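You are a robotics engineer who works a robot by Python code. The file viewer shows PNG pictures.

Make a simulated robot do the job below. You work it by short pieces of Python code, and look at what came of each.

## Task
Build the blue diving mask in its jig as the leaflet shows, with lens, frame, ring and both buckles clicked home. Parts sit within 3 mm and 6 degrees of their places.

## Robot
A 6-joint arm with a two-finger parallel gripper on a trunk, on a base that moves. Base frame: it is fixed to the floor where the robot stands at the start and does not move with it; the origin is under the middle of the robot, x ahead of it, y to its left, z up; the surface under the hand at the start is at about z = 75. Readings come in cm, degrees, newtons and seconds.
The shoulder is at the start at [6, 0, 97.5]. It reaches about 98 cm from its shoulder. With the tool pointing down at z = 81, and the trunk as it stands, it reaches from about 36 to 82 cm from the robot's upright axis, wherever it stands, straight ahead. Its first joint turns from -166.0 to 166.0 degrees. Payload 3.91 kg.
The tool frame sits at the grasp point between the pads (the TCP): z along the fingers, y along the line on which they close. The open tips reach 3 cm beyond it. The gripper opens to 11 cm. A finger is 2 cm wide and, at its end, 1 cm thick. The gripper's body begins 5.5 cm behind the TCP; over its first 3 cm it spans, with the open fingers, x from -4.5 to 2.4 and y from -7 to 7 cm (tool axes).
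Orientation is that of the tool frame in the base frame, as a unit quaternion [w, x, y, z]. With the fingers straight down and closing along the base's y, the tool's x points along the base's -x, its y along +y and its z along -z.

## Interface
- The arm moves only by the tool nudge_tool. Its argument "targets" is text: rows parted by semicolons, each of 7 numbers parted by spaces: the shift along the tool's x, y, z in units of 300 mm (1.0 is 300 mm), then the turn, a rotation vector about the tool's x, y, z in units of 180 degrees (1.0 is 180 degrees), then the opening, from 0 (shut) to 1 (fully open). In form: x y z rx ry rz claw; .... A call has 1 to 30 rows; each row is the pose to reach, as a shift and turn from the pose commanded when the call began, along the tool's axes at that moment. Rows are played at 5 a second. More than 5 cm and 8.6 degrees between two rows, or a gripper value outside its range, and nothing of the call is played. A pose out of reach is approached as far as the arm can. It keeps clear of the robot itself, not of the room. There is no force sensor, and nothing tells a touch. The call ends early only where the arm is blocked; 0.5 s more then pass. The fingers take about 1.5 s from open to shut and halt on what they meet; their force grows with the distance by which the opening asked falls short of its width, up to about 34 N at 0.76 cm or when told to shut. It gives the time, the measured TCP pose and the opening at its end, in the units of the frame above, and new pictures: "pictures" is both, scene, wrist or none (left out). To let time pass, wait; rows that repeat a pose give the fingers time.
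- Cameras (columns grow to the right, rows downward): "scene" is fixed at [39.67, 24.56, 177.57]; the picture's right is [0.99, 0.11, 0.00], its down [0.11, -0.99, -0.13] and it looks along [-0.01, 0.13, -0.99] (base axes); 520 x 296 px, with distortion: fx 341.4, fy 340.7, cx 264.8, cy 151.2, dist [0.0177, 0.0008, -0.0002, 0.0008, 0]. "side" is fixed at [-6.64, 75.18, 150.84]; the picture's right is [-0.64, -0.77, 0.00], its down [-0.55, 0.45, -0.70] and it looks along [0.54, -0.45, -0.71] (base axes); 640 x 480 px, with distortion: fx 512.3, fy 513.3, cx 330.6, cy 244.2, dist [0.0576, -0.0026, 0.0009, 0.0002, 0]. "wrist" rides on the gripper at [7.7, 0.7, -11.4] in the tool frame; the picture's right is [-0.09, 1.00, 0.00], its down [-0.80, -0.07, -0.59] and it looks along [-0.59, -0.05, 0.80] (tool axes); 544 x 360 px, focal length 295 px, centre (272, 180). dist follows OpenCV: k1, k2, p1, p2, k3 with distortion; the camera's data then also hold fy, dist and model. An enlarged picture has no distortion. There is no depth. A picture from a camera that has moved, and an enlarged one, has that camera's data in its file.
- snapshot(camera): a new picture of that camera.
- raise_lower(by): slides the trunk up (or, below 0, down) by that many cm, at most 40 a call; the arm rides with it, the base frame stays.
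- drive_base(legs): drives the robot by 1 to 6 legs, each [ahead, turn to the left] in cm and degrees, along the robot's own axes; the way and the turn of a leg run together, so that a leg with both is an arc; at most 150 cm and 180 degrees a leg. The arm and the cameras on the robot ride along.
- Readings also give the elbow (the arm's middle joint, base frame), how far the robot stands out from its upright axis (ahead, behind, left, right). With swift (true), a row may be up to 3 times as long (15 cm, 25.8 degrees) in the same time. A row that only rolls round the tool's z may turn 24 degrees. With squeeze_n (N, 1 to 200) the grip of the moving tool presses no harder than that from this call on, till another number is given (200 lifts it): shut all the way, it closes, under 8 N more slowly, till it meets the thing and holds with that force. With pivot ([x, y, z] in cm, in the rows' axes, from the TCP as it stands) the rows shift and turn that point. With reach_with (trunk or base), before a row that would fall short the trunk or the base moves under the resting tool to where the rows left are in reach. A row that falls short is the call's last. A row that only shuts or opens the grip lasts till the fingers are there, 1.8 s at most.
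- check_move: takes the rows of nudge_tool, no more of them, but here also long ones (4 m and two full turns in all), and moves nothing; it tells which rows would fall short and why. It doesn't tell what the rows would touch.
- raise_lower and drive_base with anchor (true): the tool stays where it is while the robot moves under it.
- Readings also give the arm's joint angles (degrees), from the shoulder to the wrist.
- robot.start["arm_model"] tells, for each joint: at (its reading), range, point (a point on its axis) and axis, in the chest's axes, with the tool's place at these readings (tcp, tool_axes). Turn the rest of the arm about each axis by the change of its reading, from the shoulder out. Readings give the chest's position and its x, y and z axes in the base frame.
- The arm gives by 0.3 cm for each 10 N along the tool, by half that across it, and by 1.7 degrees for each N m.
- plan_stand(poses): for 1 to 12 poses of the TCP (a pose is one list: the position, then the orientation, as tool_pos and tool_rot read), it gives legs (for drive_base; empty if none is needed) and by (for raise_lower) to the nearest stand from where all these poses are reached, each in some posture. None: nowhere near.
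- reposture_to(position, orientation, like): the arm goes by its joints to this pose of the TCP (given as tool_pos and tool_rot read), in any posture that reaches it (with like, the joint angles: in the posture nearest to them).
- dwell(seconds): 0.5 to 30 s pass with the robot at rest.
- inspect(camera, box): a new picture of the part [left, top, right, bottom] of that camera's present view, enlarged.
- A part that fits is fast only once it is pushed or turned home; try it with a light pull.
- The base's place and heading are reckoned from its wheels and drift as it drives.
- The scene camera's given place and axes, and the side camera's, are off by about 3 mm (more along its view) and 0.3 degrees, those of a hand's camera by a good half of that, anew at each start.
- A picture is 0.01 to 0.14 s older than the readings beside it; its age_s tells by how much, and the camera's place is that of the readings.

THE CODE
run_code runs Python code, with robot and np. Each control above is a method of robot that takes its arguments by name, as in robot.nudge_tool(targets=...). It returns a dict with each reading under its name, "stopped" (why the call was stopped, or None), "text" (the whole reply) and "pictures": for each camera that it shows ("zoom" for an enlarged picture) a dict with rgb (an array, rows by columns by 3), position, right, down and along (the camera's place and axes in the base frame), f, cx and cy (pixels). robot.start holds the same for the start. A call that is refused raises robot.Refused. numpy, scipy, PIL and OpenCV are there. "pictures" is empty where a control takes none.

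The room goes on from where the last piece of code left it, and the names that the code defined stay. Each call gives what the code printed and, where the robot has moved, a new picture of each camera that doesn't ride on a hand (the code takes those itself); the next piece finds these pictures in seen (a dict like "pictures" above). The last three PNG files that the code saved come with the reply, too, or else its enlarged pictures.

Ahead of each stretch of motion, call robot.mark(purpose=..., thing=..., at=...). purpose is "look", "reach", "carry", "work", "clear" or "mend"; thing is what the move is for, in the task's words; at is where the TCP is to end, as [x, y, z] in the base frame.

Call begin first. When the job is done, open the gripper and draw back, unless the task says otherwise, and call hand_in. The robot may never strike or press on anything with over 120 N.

Request:
begin()

```text
The code runs in /workdir/runs/start0.
time: 0.0
tool_pos: [43.0, 0.88, 110.27]
tool_rot: [-0.001, 0.0, 1.0, -0.001]
grip_width: 11.03
joint angles: [-1.3, -4.8, 0.0, 111.4, 0.0, 73.4, 1.3]
elbow: [6.55, -0.06, 137.78]
trunk travel left (down, up): [-40.0, 21.0]
robot x, y, heading: [0.03, 0.39, -0.1]
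stands out: [47.4, 26.0, 27.7, 26.3]
chest position: [0.02, 0.06, 97.42]
chest axes: [[1.0, 0.0, 0.0], [0.0, 1.0, 0.0], [0.0, 0.0, 1.0]]
at 0 s; pictures: scene, side
```

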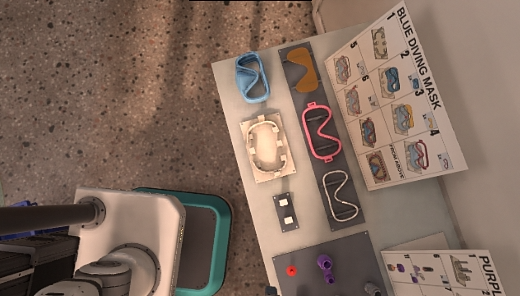

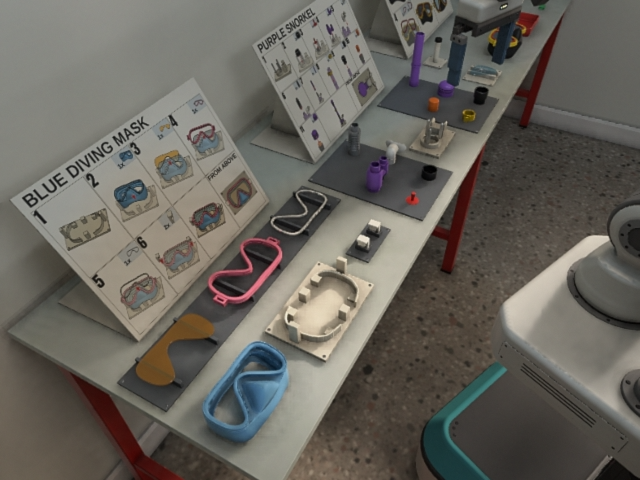

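```python
from PIL import Image
import json
print({k:(v if k!='pictures' else list(v)) for k,v in robot.start.items()})
def save(p,name):
    Image.fromarray(p['rgb']).save(name)
r=robot.inspect(camera='side',box=[0,70,280,350]); z=r['pictures']['zoom']; print(z['rgb'].shape); save(z,'a.png')
r=robot.inspect(camera='scene',box=[320,0,480,200]); z=r['pictures']['zoom']; print(z['rgb'].shape); save(z,'b.png')
r=robot.inspect(camera='scene',box=[200,30,380,240]); z=r['pictures']['zoom']; print(z['rgb'].shape); save(z,'c.png')
```

```text
{'stopped': None, 'text': 'time: 0.0\ntool_pos: [43.0, 0.88, 110.27]\ntool_rot: [-0.001, 0.0, 1.0, -0.001]\ngrip_width: 11.03\njoint angles: [-1.3, -4.8, 0.0, 111.4, 0.0, 73.4, 1.3]\nelbow: [6.55, -0.06, 137.78]\ntrunk travel left (down, up): [-40.0, 21.0]\nrobot x, y, heading: [0.03, 0.39, -0.1]\nstands out: [47.4, 26.0, 27.7, 26.3]\nchest position: [0.02, 0.06, 97.42]\nchest axes: [[1.0, 0.0, 0.0], [0.0, 1.0, 0.0], [0.0, 0.0, 1.0]]', 'time': 0.0, 'tool_pos': [43.0, 0.88, 110.27], 'tool_rot': [-0.001, 0.0, 1.0, -0.001], 'grip_width': 11.03, 'joint angles': [-1.3, -4.8, 0.0, 111.4, 0.0, 73.4, 1.3], 'elbow': [6.55, -0.06, 137.78], 'trunk travel left (down, up)': [-40.0, 21.0], 'robot x, y, heading': [0.03, 0.39, -0.1], 'stands out': [47.4, 26.0, 27.7, 26.3], 'chest position': [0.02, 0.06, 97.42], 'chest axes': [[1.0, 0.0, 0.0], [0.0, 1.0, 0.0], [0.0, 0.0, 1.0]], 'pictures': ['scene', 'wrist', 'side'], 'arm_model': {'at': [-1.27, -4.83, 0.0, 111.4, -0.01, 73.43, 1.27], 'range': [[-164.0, 164.0], [-84.0, 118.0], [0.0, 0.0], [2.0, 147.0], [-164.0, 164.0], [-115.0, 115.0], [-172.0, 172.0]], 'point': [[6.0, 0.0, -15.98], [6.0, 0.0, 0.02], [4.98, -0.03, 11.97], [6.39, 0.01, 40.19], [18.81, 0.28, 40.44], [42.92, 0.82, 33.26], [42.92, 0.81, 26.26]],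 'axis': [[0.0, 0.0, -1.0], [-0.0222, 0.9998, 0.0], [0.0, 0.0, 0.0], [-0.0222, 0.9998, 0.0], [0.9583, 0.0213, -0.2851], [-0.0222, 0.9998, -0.0001], [0.0001, -0.0001, -1.0]], 'slides': [False, False, False, False, False, False, False], 'tcp': [42.93, 0.81, 12.76], 'tool_axes': [[-1.0, 0.0, -0.0001], [0.0, 1.0, -0.0001], [0.0001, -0.0001, -1.0]]}}
(480, 640, 3)
(295, 520, 3)
(295, 520, 3)
at 0 s; pictures: a.png, b.png, c.png
```

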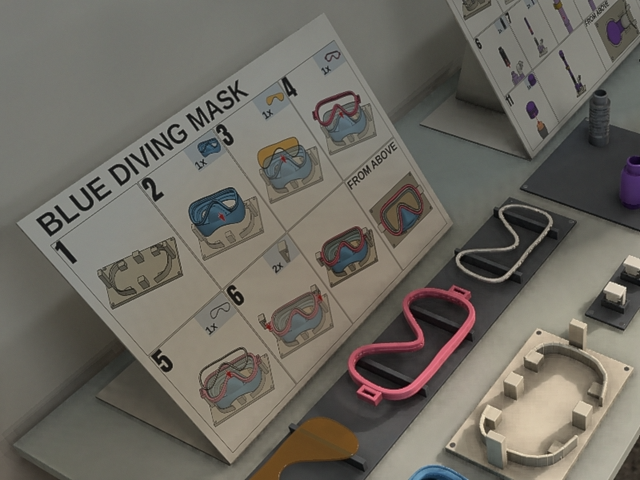

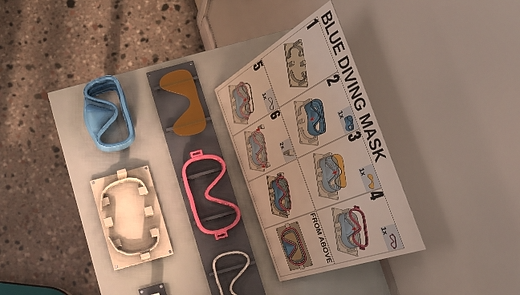

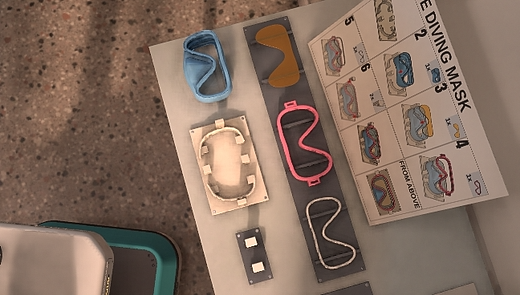

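```python
def zoom(cam,box,name=None,scale=1):
    r=robot.inspect(camera=cam,box=box); z=r['pictures']['zoom']
    if name:
        im=Image.fromarray(z['rgb'])
        if scale!=1: im=im.resize((int(im.width*scale),int(im.height*scale)),Image.LANCZOS)
        im.save(name)
    return z
z=zoom('side',[50,165,170,260],'a.png',1.6)
print({k:v for k,v in z.items() if k!='rgb'})
z=zoom('side',[140,95,250,200],'b.png',1.6)
z=zoom('side',[105,215,215,320],'c.png',1.6)
```

```text
{'position': array([ -6.64,  75.18, 150.84]), 'right': array([-0.6367, -0.7711,  0.    ]), 'down': array([-0.5492,  0.4535, -0.7019]), 'along': array([ 0.5413, -0.4469, -0.7122]), 'f': 2610.5, 'cx': 1430.0, 'cy': 400.3, 'age_s': 0.078}
at 0 s; pictures: a.png, b.png, c.png
```

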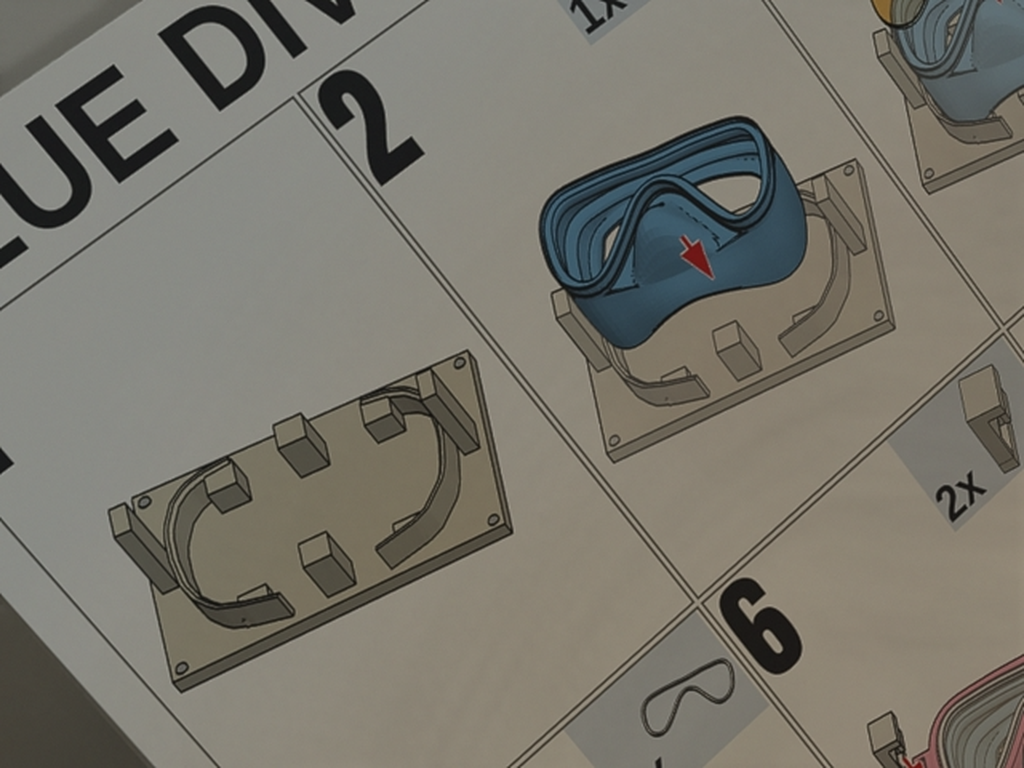

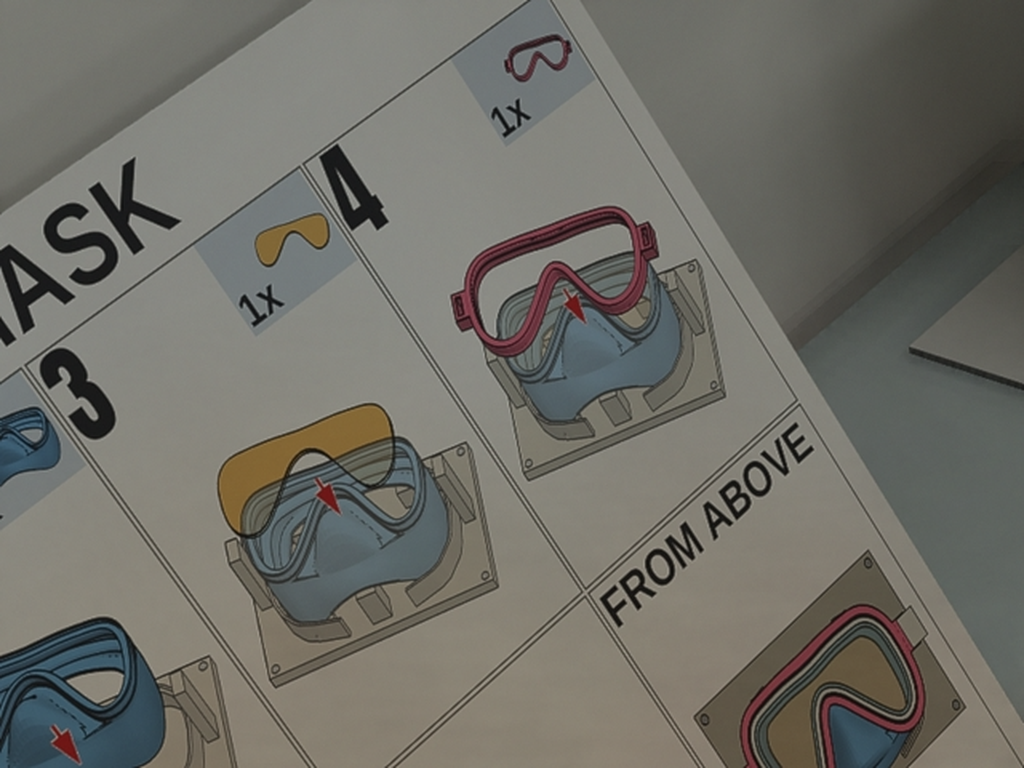

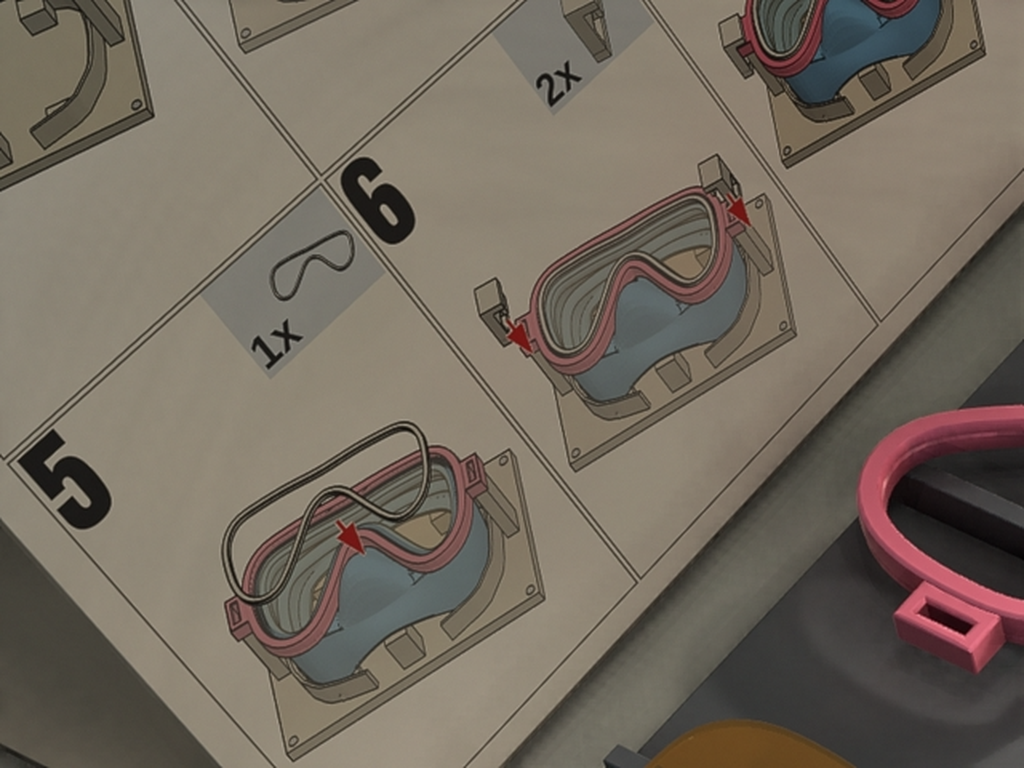

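```python
z=zoom('side',[175,160,270,245],'a.png',1.6)
z=zoom('side',[255,245,385,370],'b.png',1.6)
z=zoom('side',[190,330,310,450],'c.png',1.6)
```

```text
at 0 s; pictures: a.png, b.png, c.png
```

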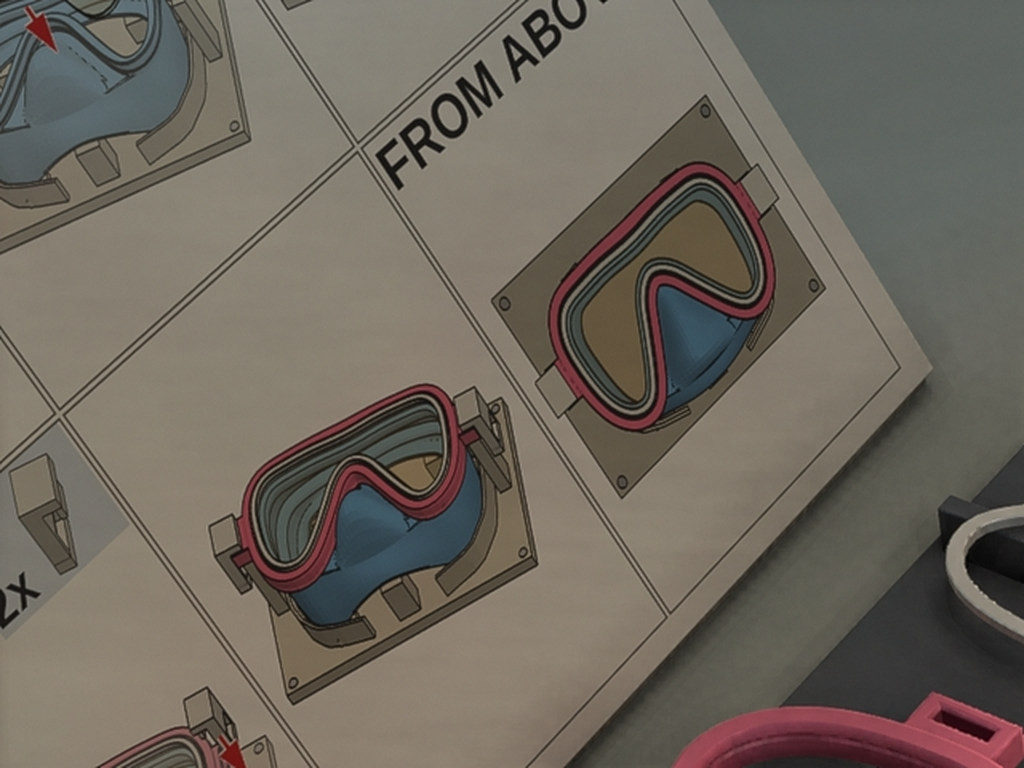

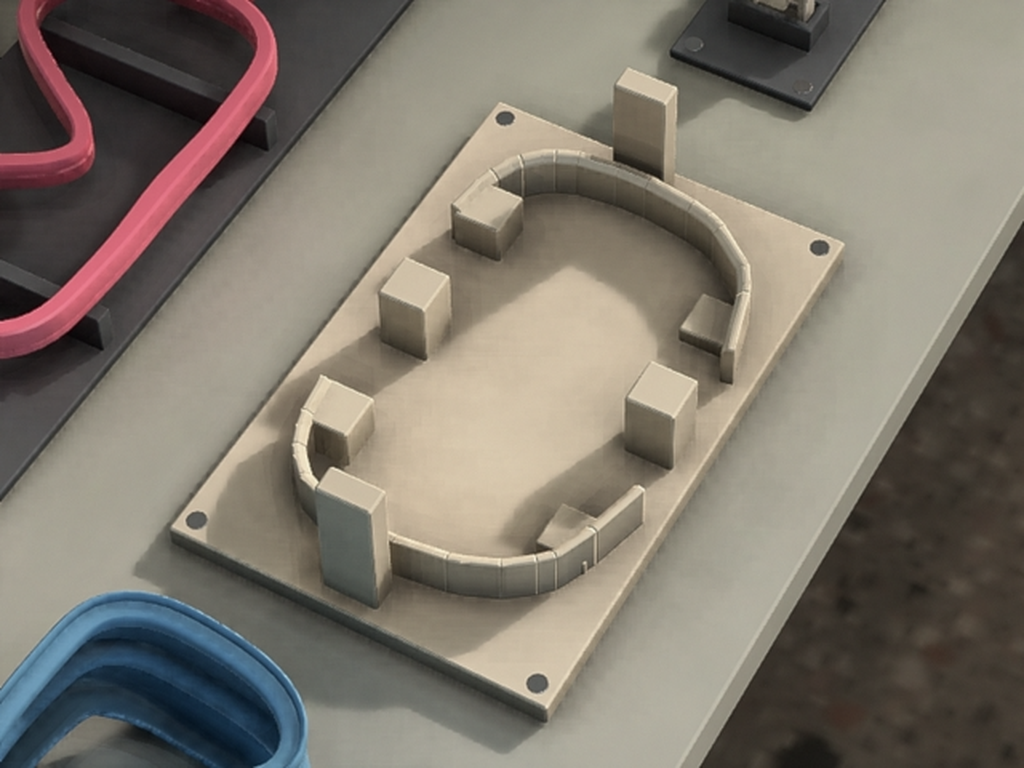

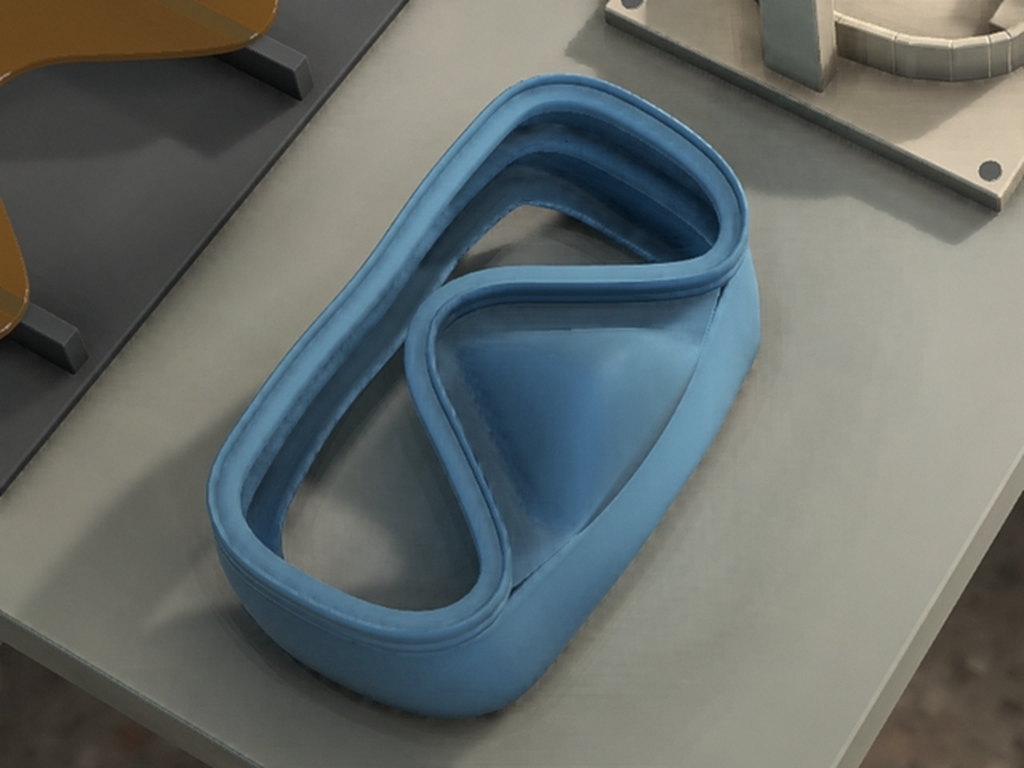

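```python
z=zoom('side',[115,300,235,410],'a.png',1.6)
z=zoom('side',[195,220,305,320],'b.png',1.6)
z=zoom('side',[260,175,400,270],'c.png',1.6)
```

```text
at 0 s; pictures: a.png, b.png, c.png
```

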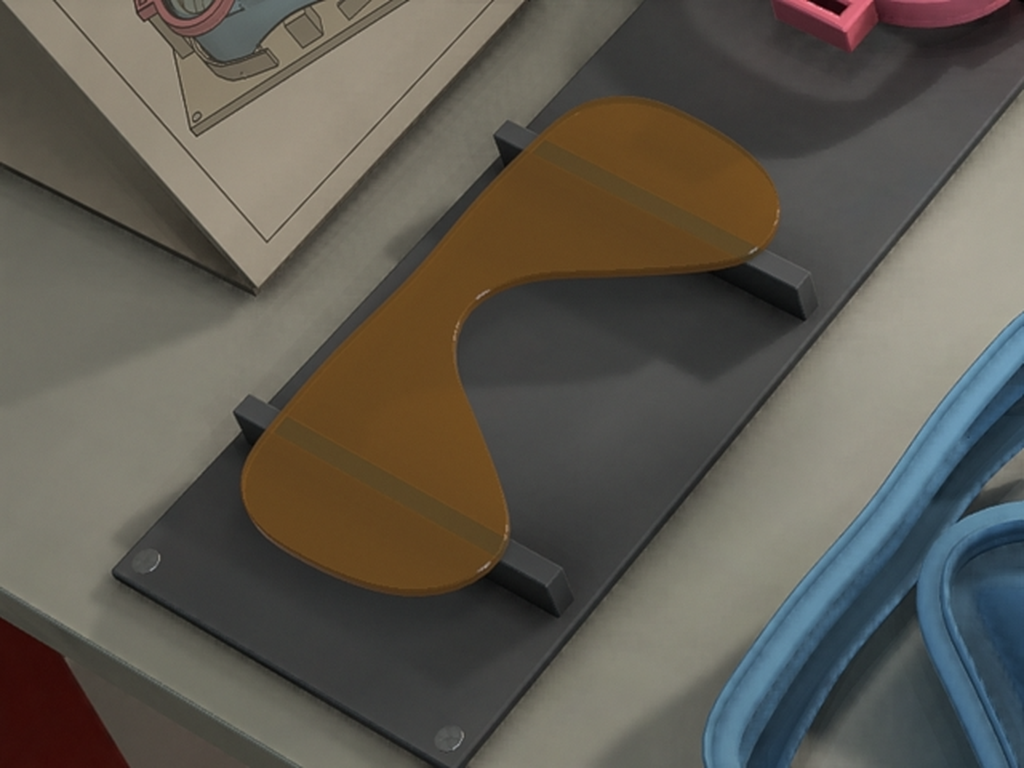

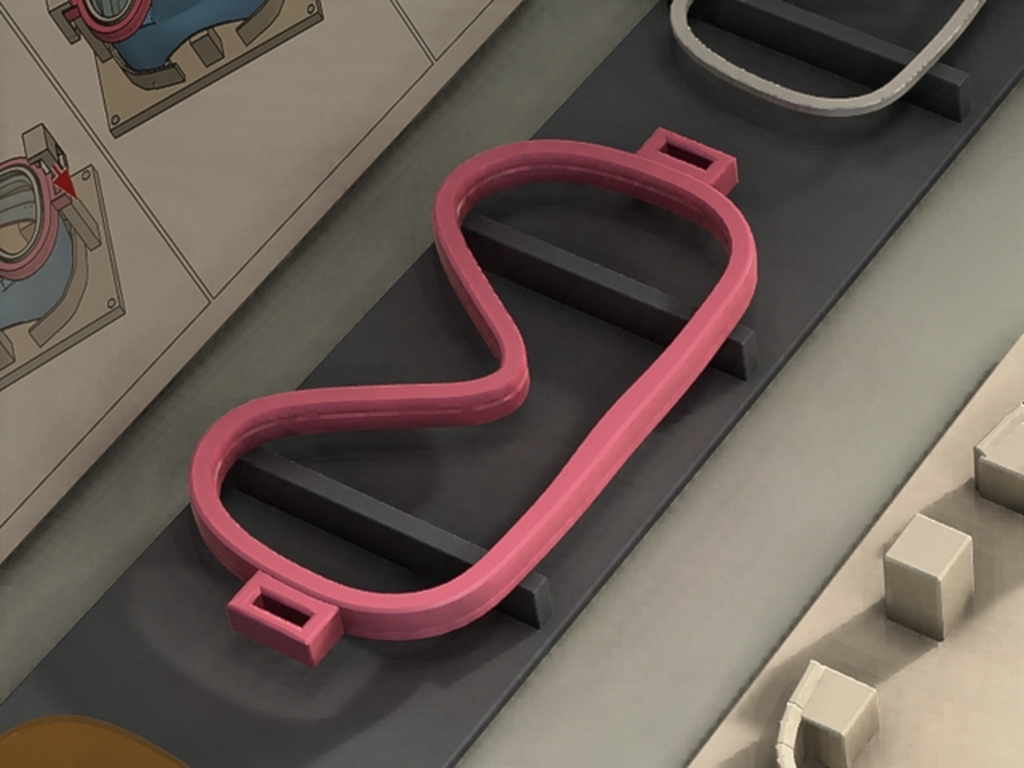

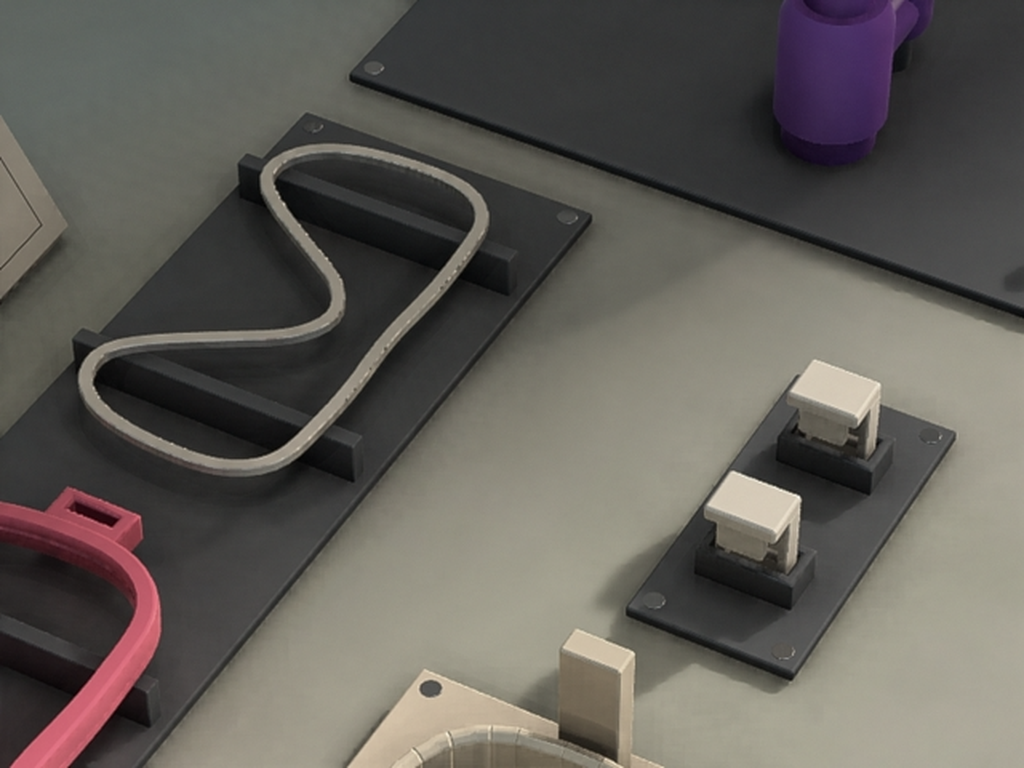

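```python
z=zoom('side',[340,210,400,270],'a.png',1.6)
z=zoom('scene',[255,185,325,240],'b.png',2)
z=zoom('scene',[225,105,315,190],'c.png',2)
```

```text
at 0 s; pictures: a.png, b.png, c.png
```

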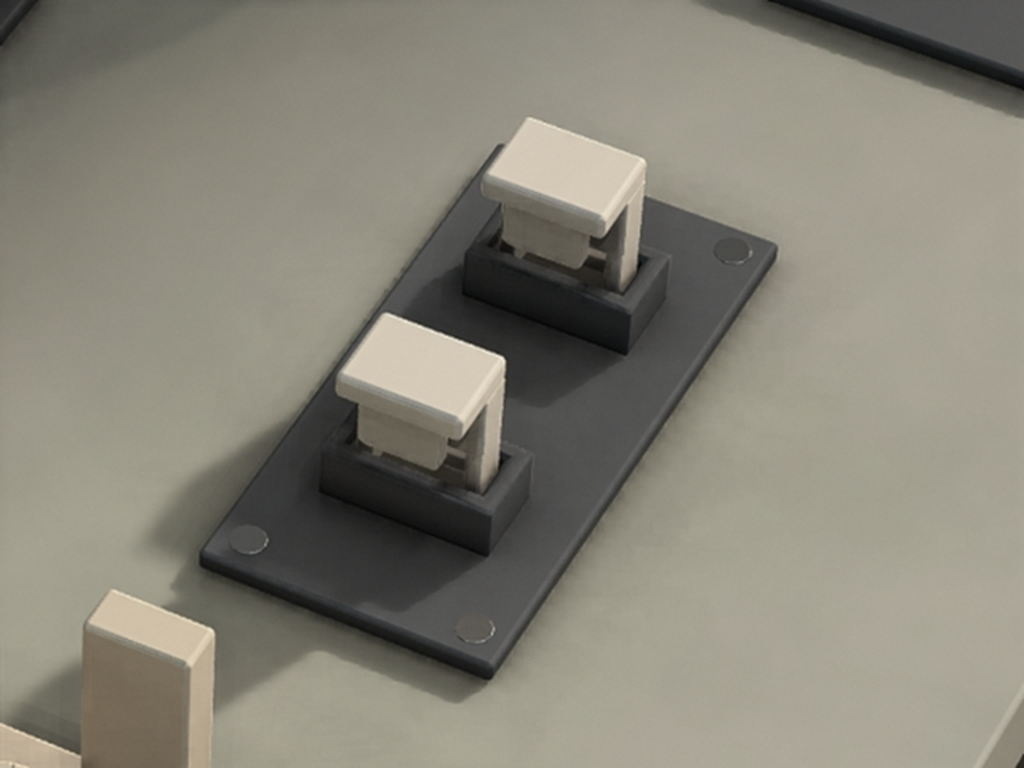

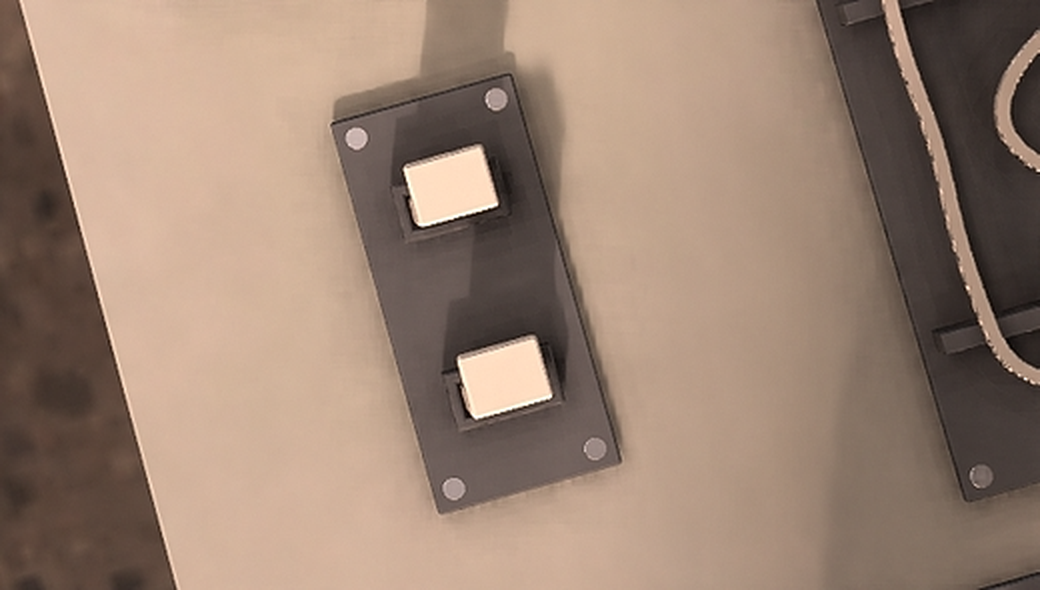

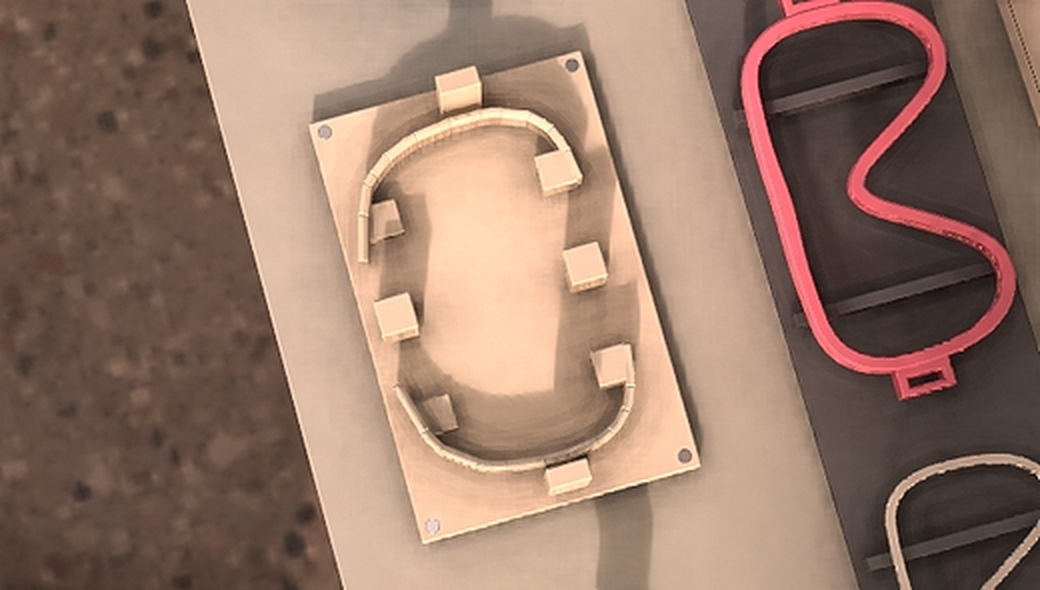

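```python
z=zoom('side',[150,225,210,275],'a.png',1.6)
z=zoom('side',[183,195,233,240],'b.png',1.6)
z=zoom('scene',[355,110,410,150],'c.png',2)
```

```text
at 0 s; pictures: a.png, b.png, c.png
```

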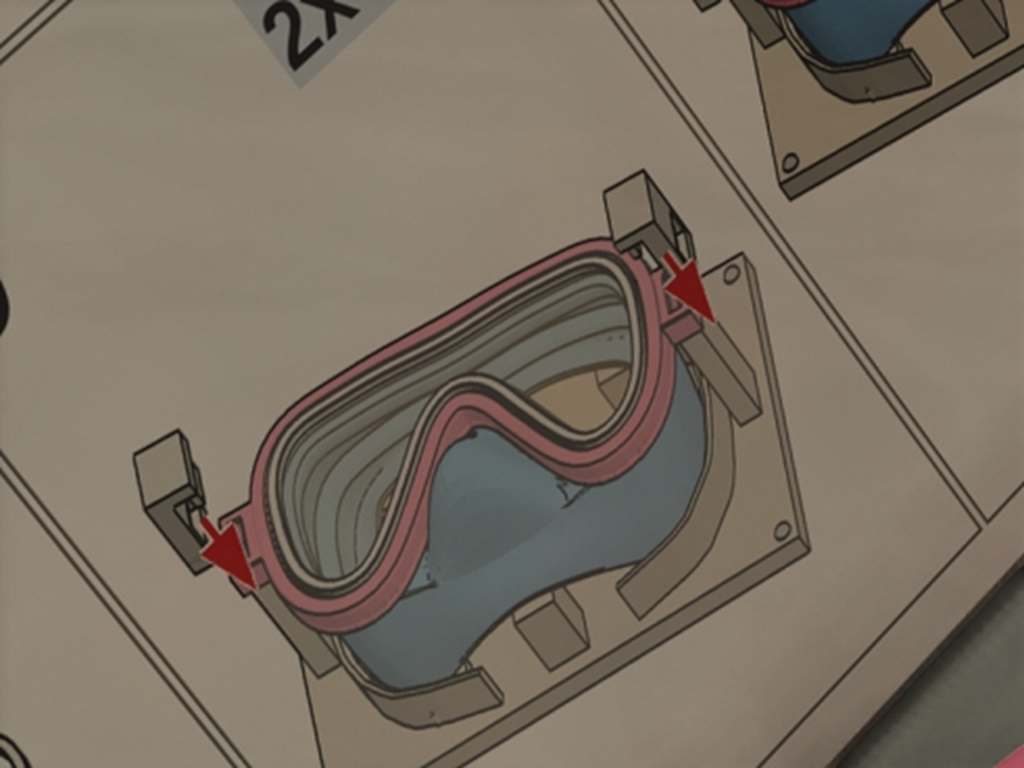

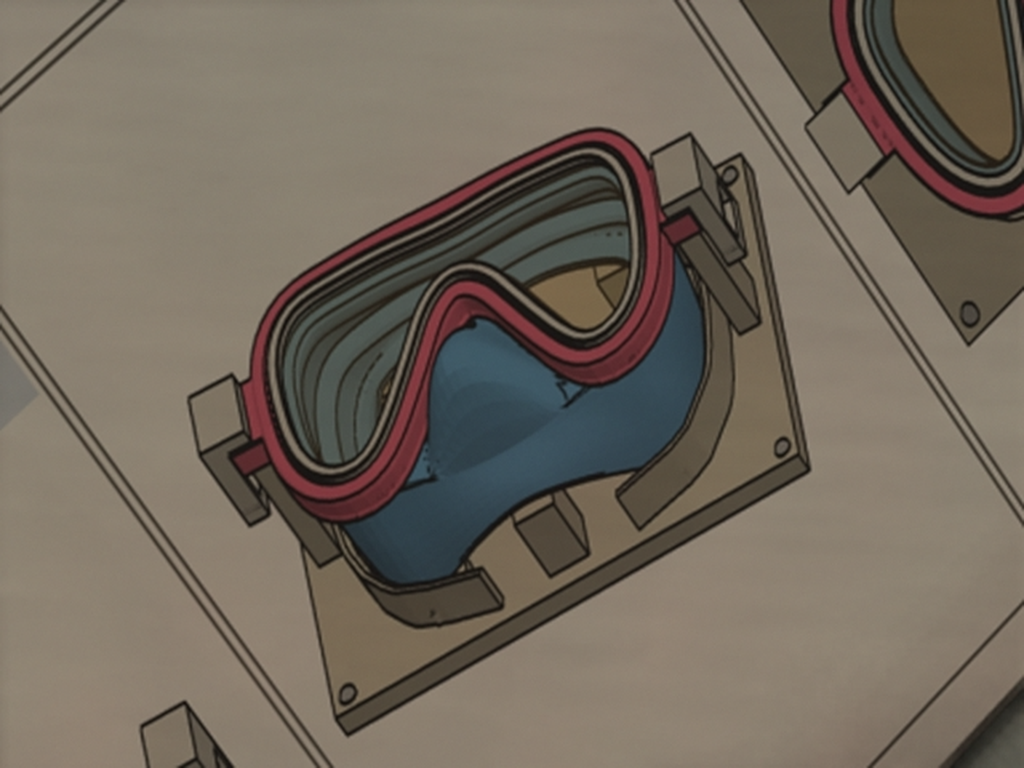

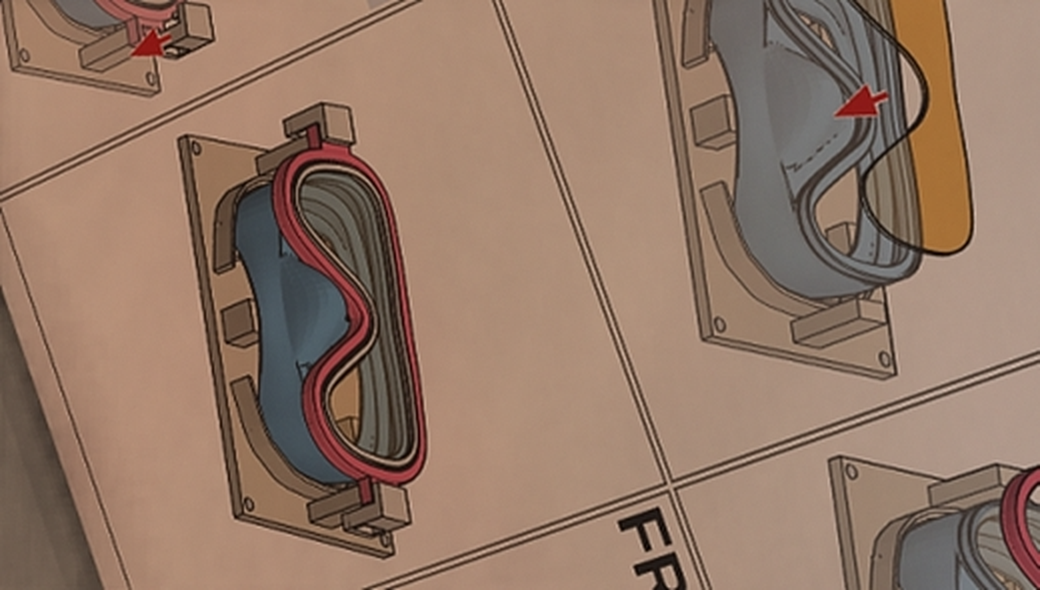

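```python
import cv2
from scipy.spatial.transform import Rotation as Rot
from scipy.optimize import least_squares
np.set_printoptions(precision=3,suppress=True,linewidth=150)
p=robot.snapshot(camera='wrist')['pictures']['wrist']
print({k:v for k,v in p.items() if k!='rgb'})
Image.fromarray(p['rgb']).resize((1088,720),Image.LANCZOS).save('a.png')
z=zoom('side',[420,0,560,105],'b.png',1.6)
z=zoom('scene',[220,235,340,296],'c.png',2)
for c in ['scene','side']:
    print({k:v for k,v in robot.start['pictures'][c].items() if k!='rgb'})
```

```text
{'position': array([ 35.27,   1.39, 121.69]), 'right': array([0.089, 0.996, 0.   ]), 'down': array([ 0.801, -0.072,  0.595]), 'along': array([ 0.592, -0.053, -0.804]), 'f': 295.0, 'cx': 272.0, 'cy': 180.0, 'age_s': 0.04}
{'position': array([ 39.67,  24.56, 177.57]), 'right': array([0.994, 0.111, 0.   ]), 'down': array([ 0.11 , -0.985, -0.131]), 'along': array([-0.015,  0.13 , -0.991]), 'f': 341.4, 'cx': 264.8, 'cy': 151.2, 'fy': 340.7, 'dist': array([ 0.018,  0.001, -0.   ,  0.001,  0.   ]), 'model': 'radial', 'age_s': 0.092}
{'position': array([ -6.64,  75.18, 150.84]), 'right': array([-0.637, -0.771,  0.   ]), 'down': array([-0.549,  0.454, -0.702]), 'along': array([ 0.541, -0.447, -0.712]), 'f': 512.3, 'cx': 330.6, 'cy': 244.2, 'fy': 513.3, 'dist': array([ 0.058, -0.003,  0.001,  0.   ,  0.   ]), 'model': 'radial', 'age_s': 0.078}
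at 0 s; pictures: a.png, b.png, c.png
```

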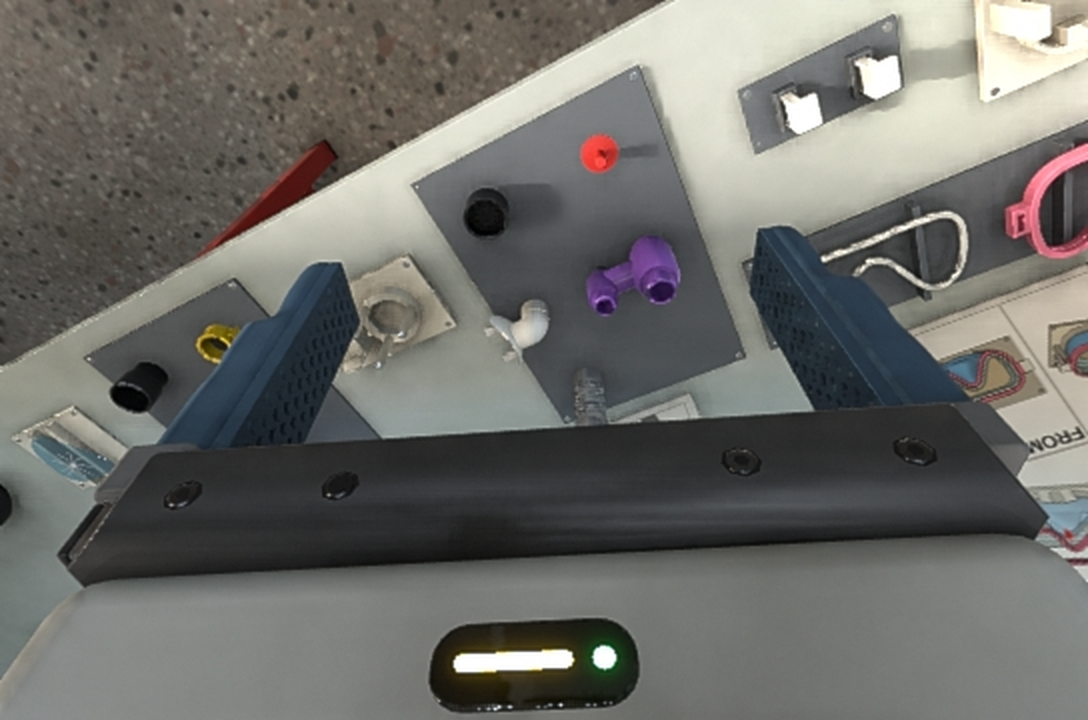

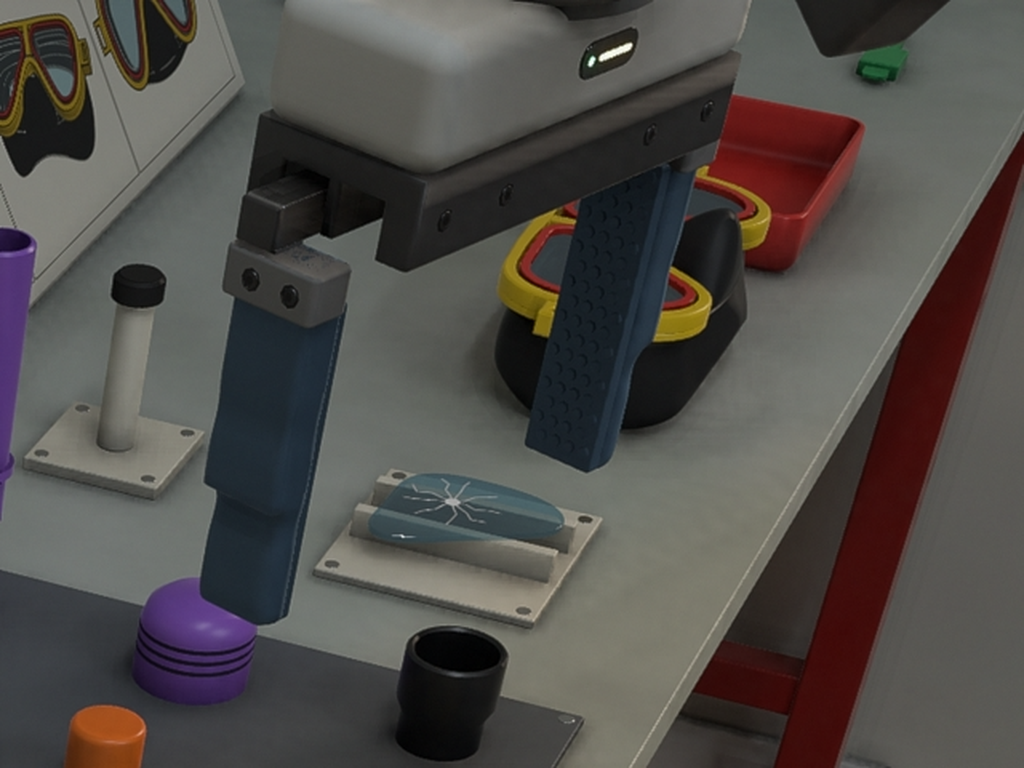

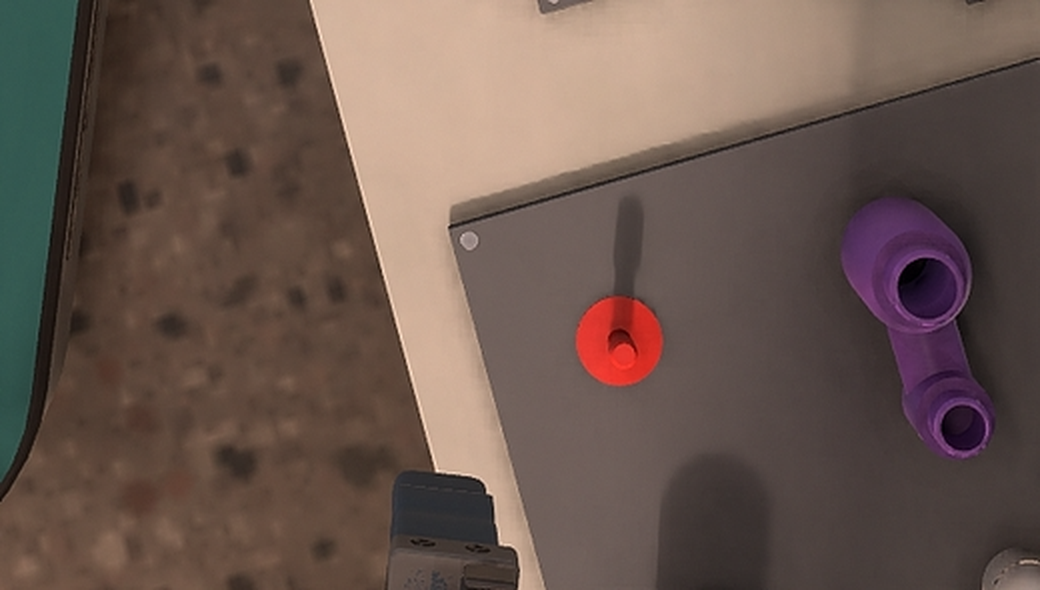

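```python
class Cam:
    def __init__(s,d):
        s.rgb=d.get('rgb'); s.p=np.array(d['position'],float)
        R=np.array([d['right'],d['down'],d['along']],float)
        U,_,Vt=np.linalg.svd(R); s.R=U@Vt
        s.f=float(d['f']); s.cx=float(d['cx']); s.cy=float(d['cy']); s.name=d.get('name')
    def pose(s):
        return s.p,s.R
    def proj(s,P):
        p,R=s.pose()
        q=(np.asarray(P,float)-p)@R.T
        return np.stack([s.cx+s.f*q[...,0]/q[...,2], s.cy+s.f*q[...,1]/q[...,2]],-1)
    def ray(s,uv):
        p,R=s.pose()
        uv=np.asarray(uv,float)
        d=np.stack([(uv[...,0]-s.cx)/s.f,(uv[...,1]-s.cy)/s.f,np.ones(uv.shape[:-1])],-1)@R
        return d/np.linalg.norm(d,axis=-1,keepdims=True)
    def atz(s,uv,z):
        p,R=s.pose()
        d=s.ray(uv); return p+d*((z-p[2])/d[...,2])[...,None]
def mosaic(cam,box,tile,step=0.8):
    tiles=[]
    xs=np.linspace(box[0],box[2]-tile[0],max(1,int(np.ceil((box[2]-box[0]-tile[0])/(tile[0]*step)))+1))
    ys=np.linspace(box[1],box[3]-tile[1],max(1,int(np.ceil((box[3]-box[1]-tile[1])/(tile[1]*step)))+1))
    for y in ys:
        for x in xs:
            tiles.append(zoom(cam,[int(x),int(y),int(x)+tile[0],int(y)+tile[1]]))
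    f=np.median([t['f'] for t in tiles])
    x0=min(-t['cx']/t['f']*f for t in tiles); y0=min(-t['cy']/t['f']*f for t in tiles)
    x1=max((t['rgb'].shape[1]-t['cx'])/t['f']*f for t in tiles); y1=max((t['rgb'].shape[0]-t['cy'])/t['f']*f for t in tiles)
    W,H=int(x1-x0),int(y1-y0)
    acc=np.zeros((H,W,3),np.float32); w=np.zeros((H,W),np.float32)
    for t in tiles:
        k=f/t['f']; M=np.array([[k,0,-x0-k*t['cx']],[0,k,-y0-k*t['cy']]])
        h_,w_=t['rgb'].shape[:2]
        wt=np.minimum.outer(np.minimum(np.arange(h_),np.arange(h_)[::-1]),np.minimum(np.arange(w_),np.arange(w_)[::-1])).astype(np.float32)
        wt=np.clip(wt-2,0,30)
        ww=cv2.warpAffine(wt,M,(W,H),flags=cv2.INTER_LINEAR)
        acc+=cv2.warpAffine(t['rgb'].astype(np.float32),M,(W,H),flags=cv2.INTER_CUBIC)*ww[...,None]; w+=ww
    d=dict(tiles[0]); d['rgb']=np.clip(acc/np.maximum(w,1e-6)[...,None],0,255).astype(np.uint8); d['f']=f; d['cx']=-x0; d['cy']=-y0; d['name']=cam
    return d
import time
t0=time.time()
ms0=mosaic('scene',[205,30,400,296],(86,49)); print(time.time()-t0)
md0=mosaic('side',[105,130,460,455],(106,80)); print(time.time()-t0)
print(ms0['rgb'].shape,md0['rgb'].shape,ms0['f'],md0['f'])
save(ms0,'a.png'); save(md0,'b.png')
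```

```text
14.867008924484253
39.96850299835205
(1601, 1175, 3) (1944, 2133, 3) 2056.4 3091.2
at 0 s; pictures: a.png
```

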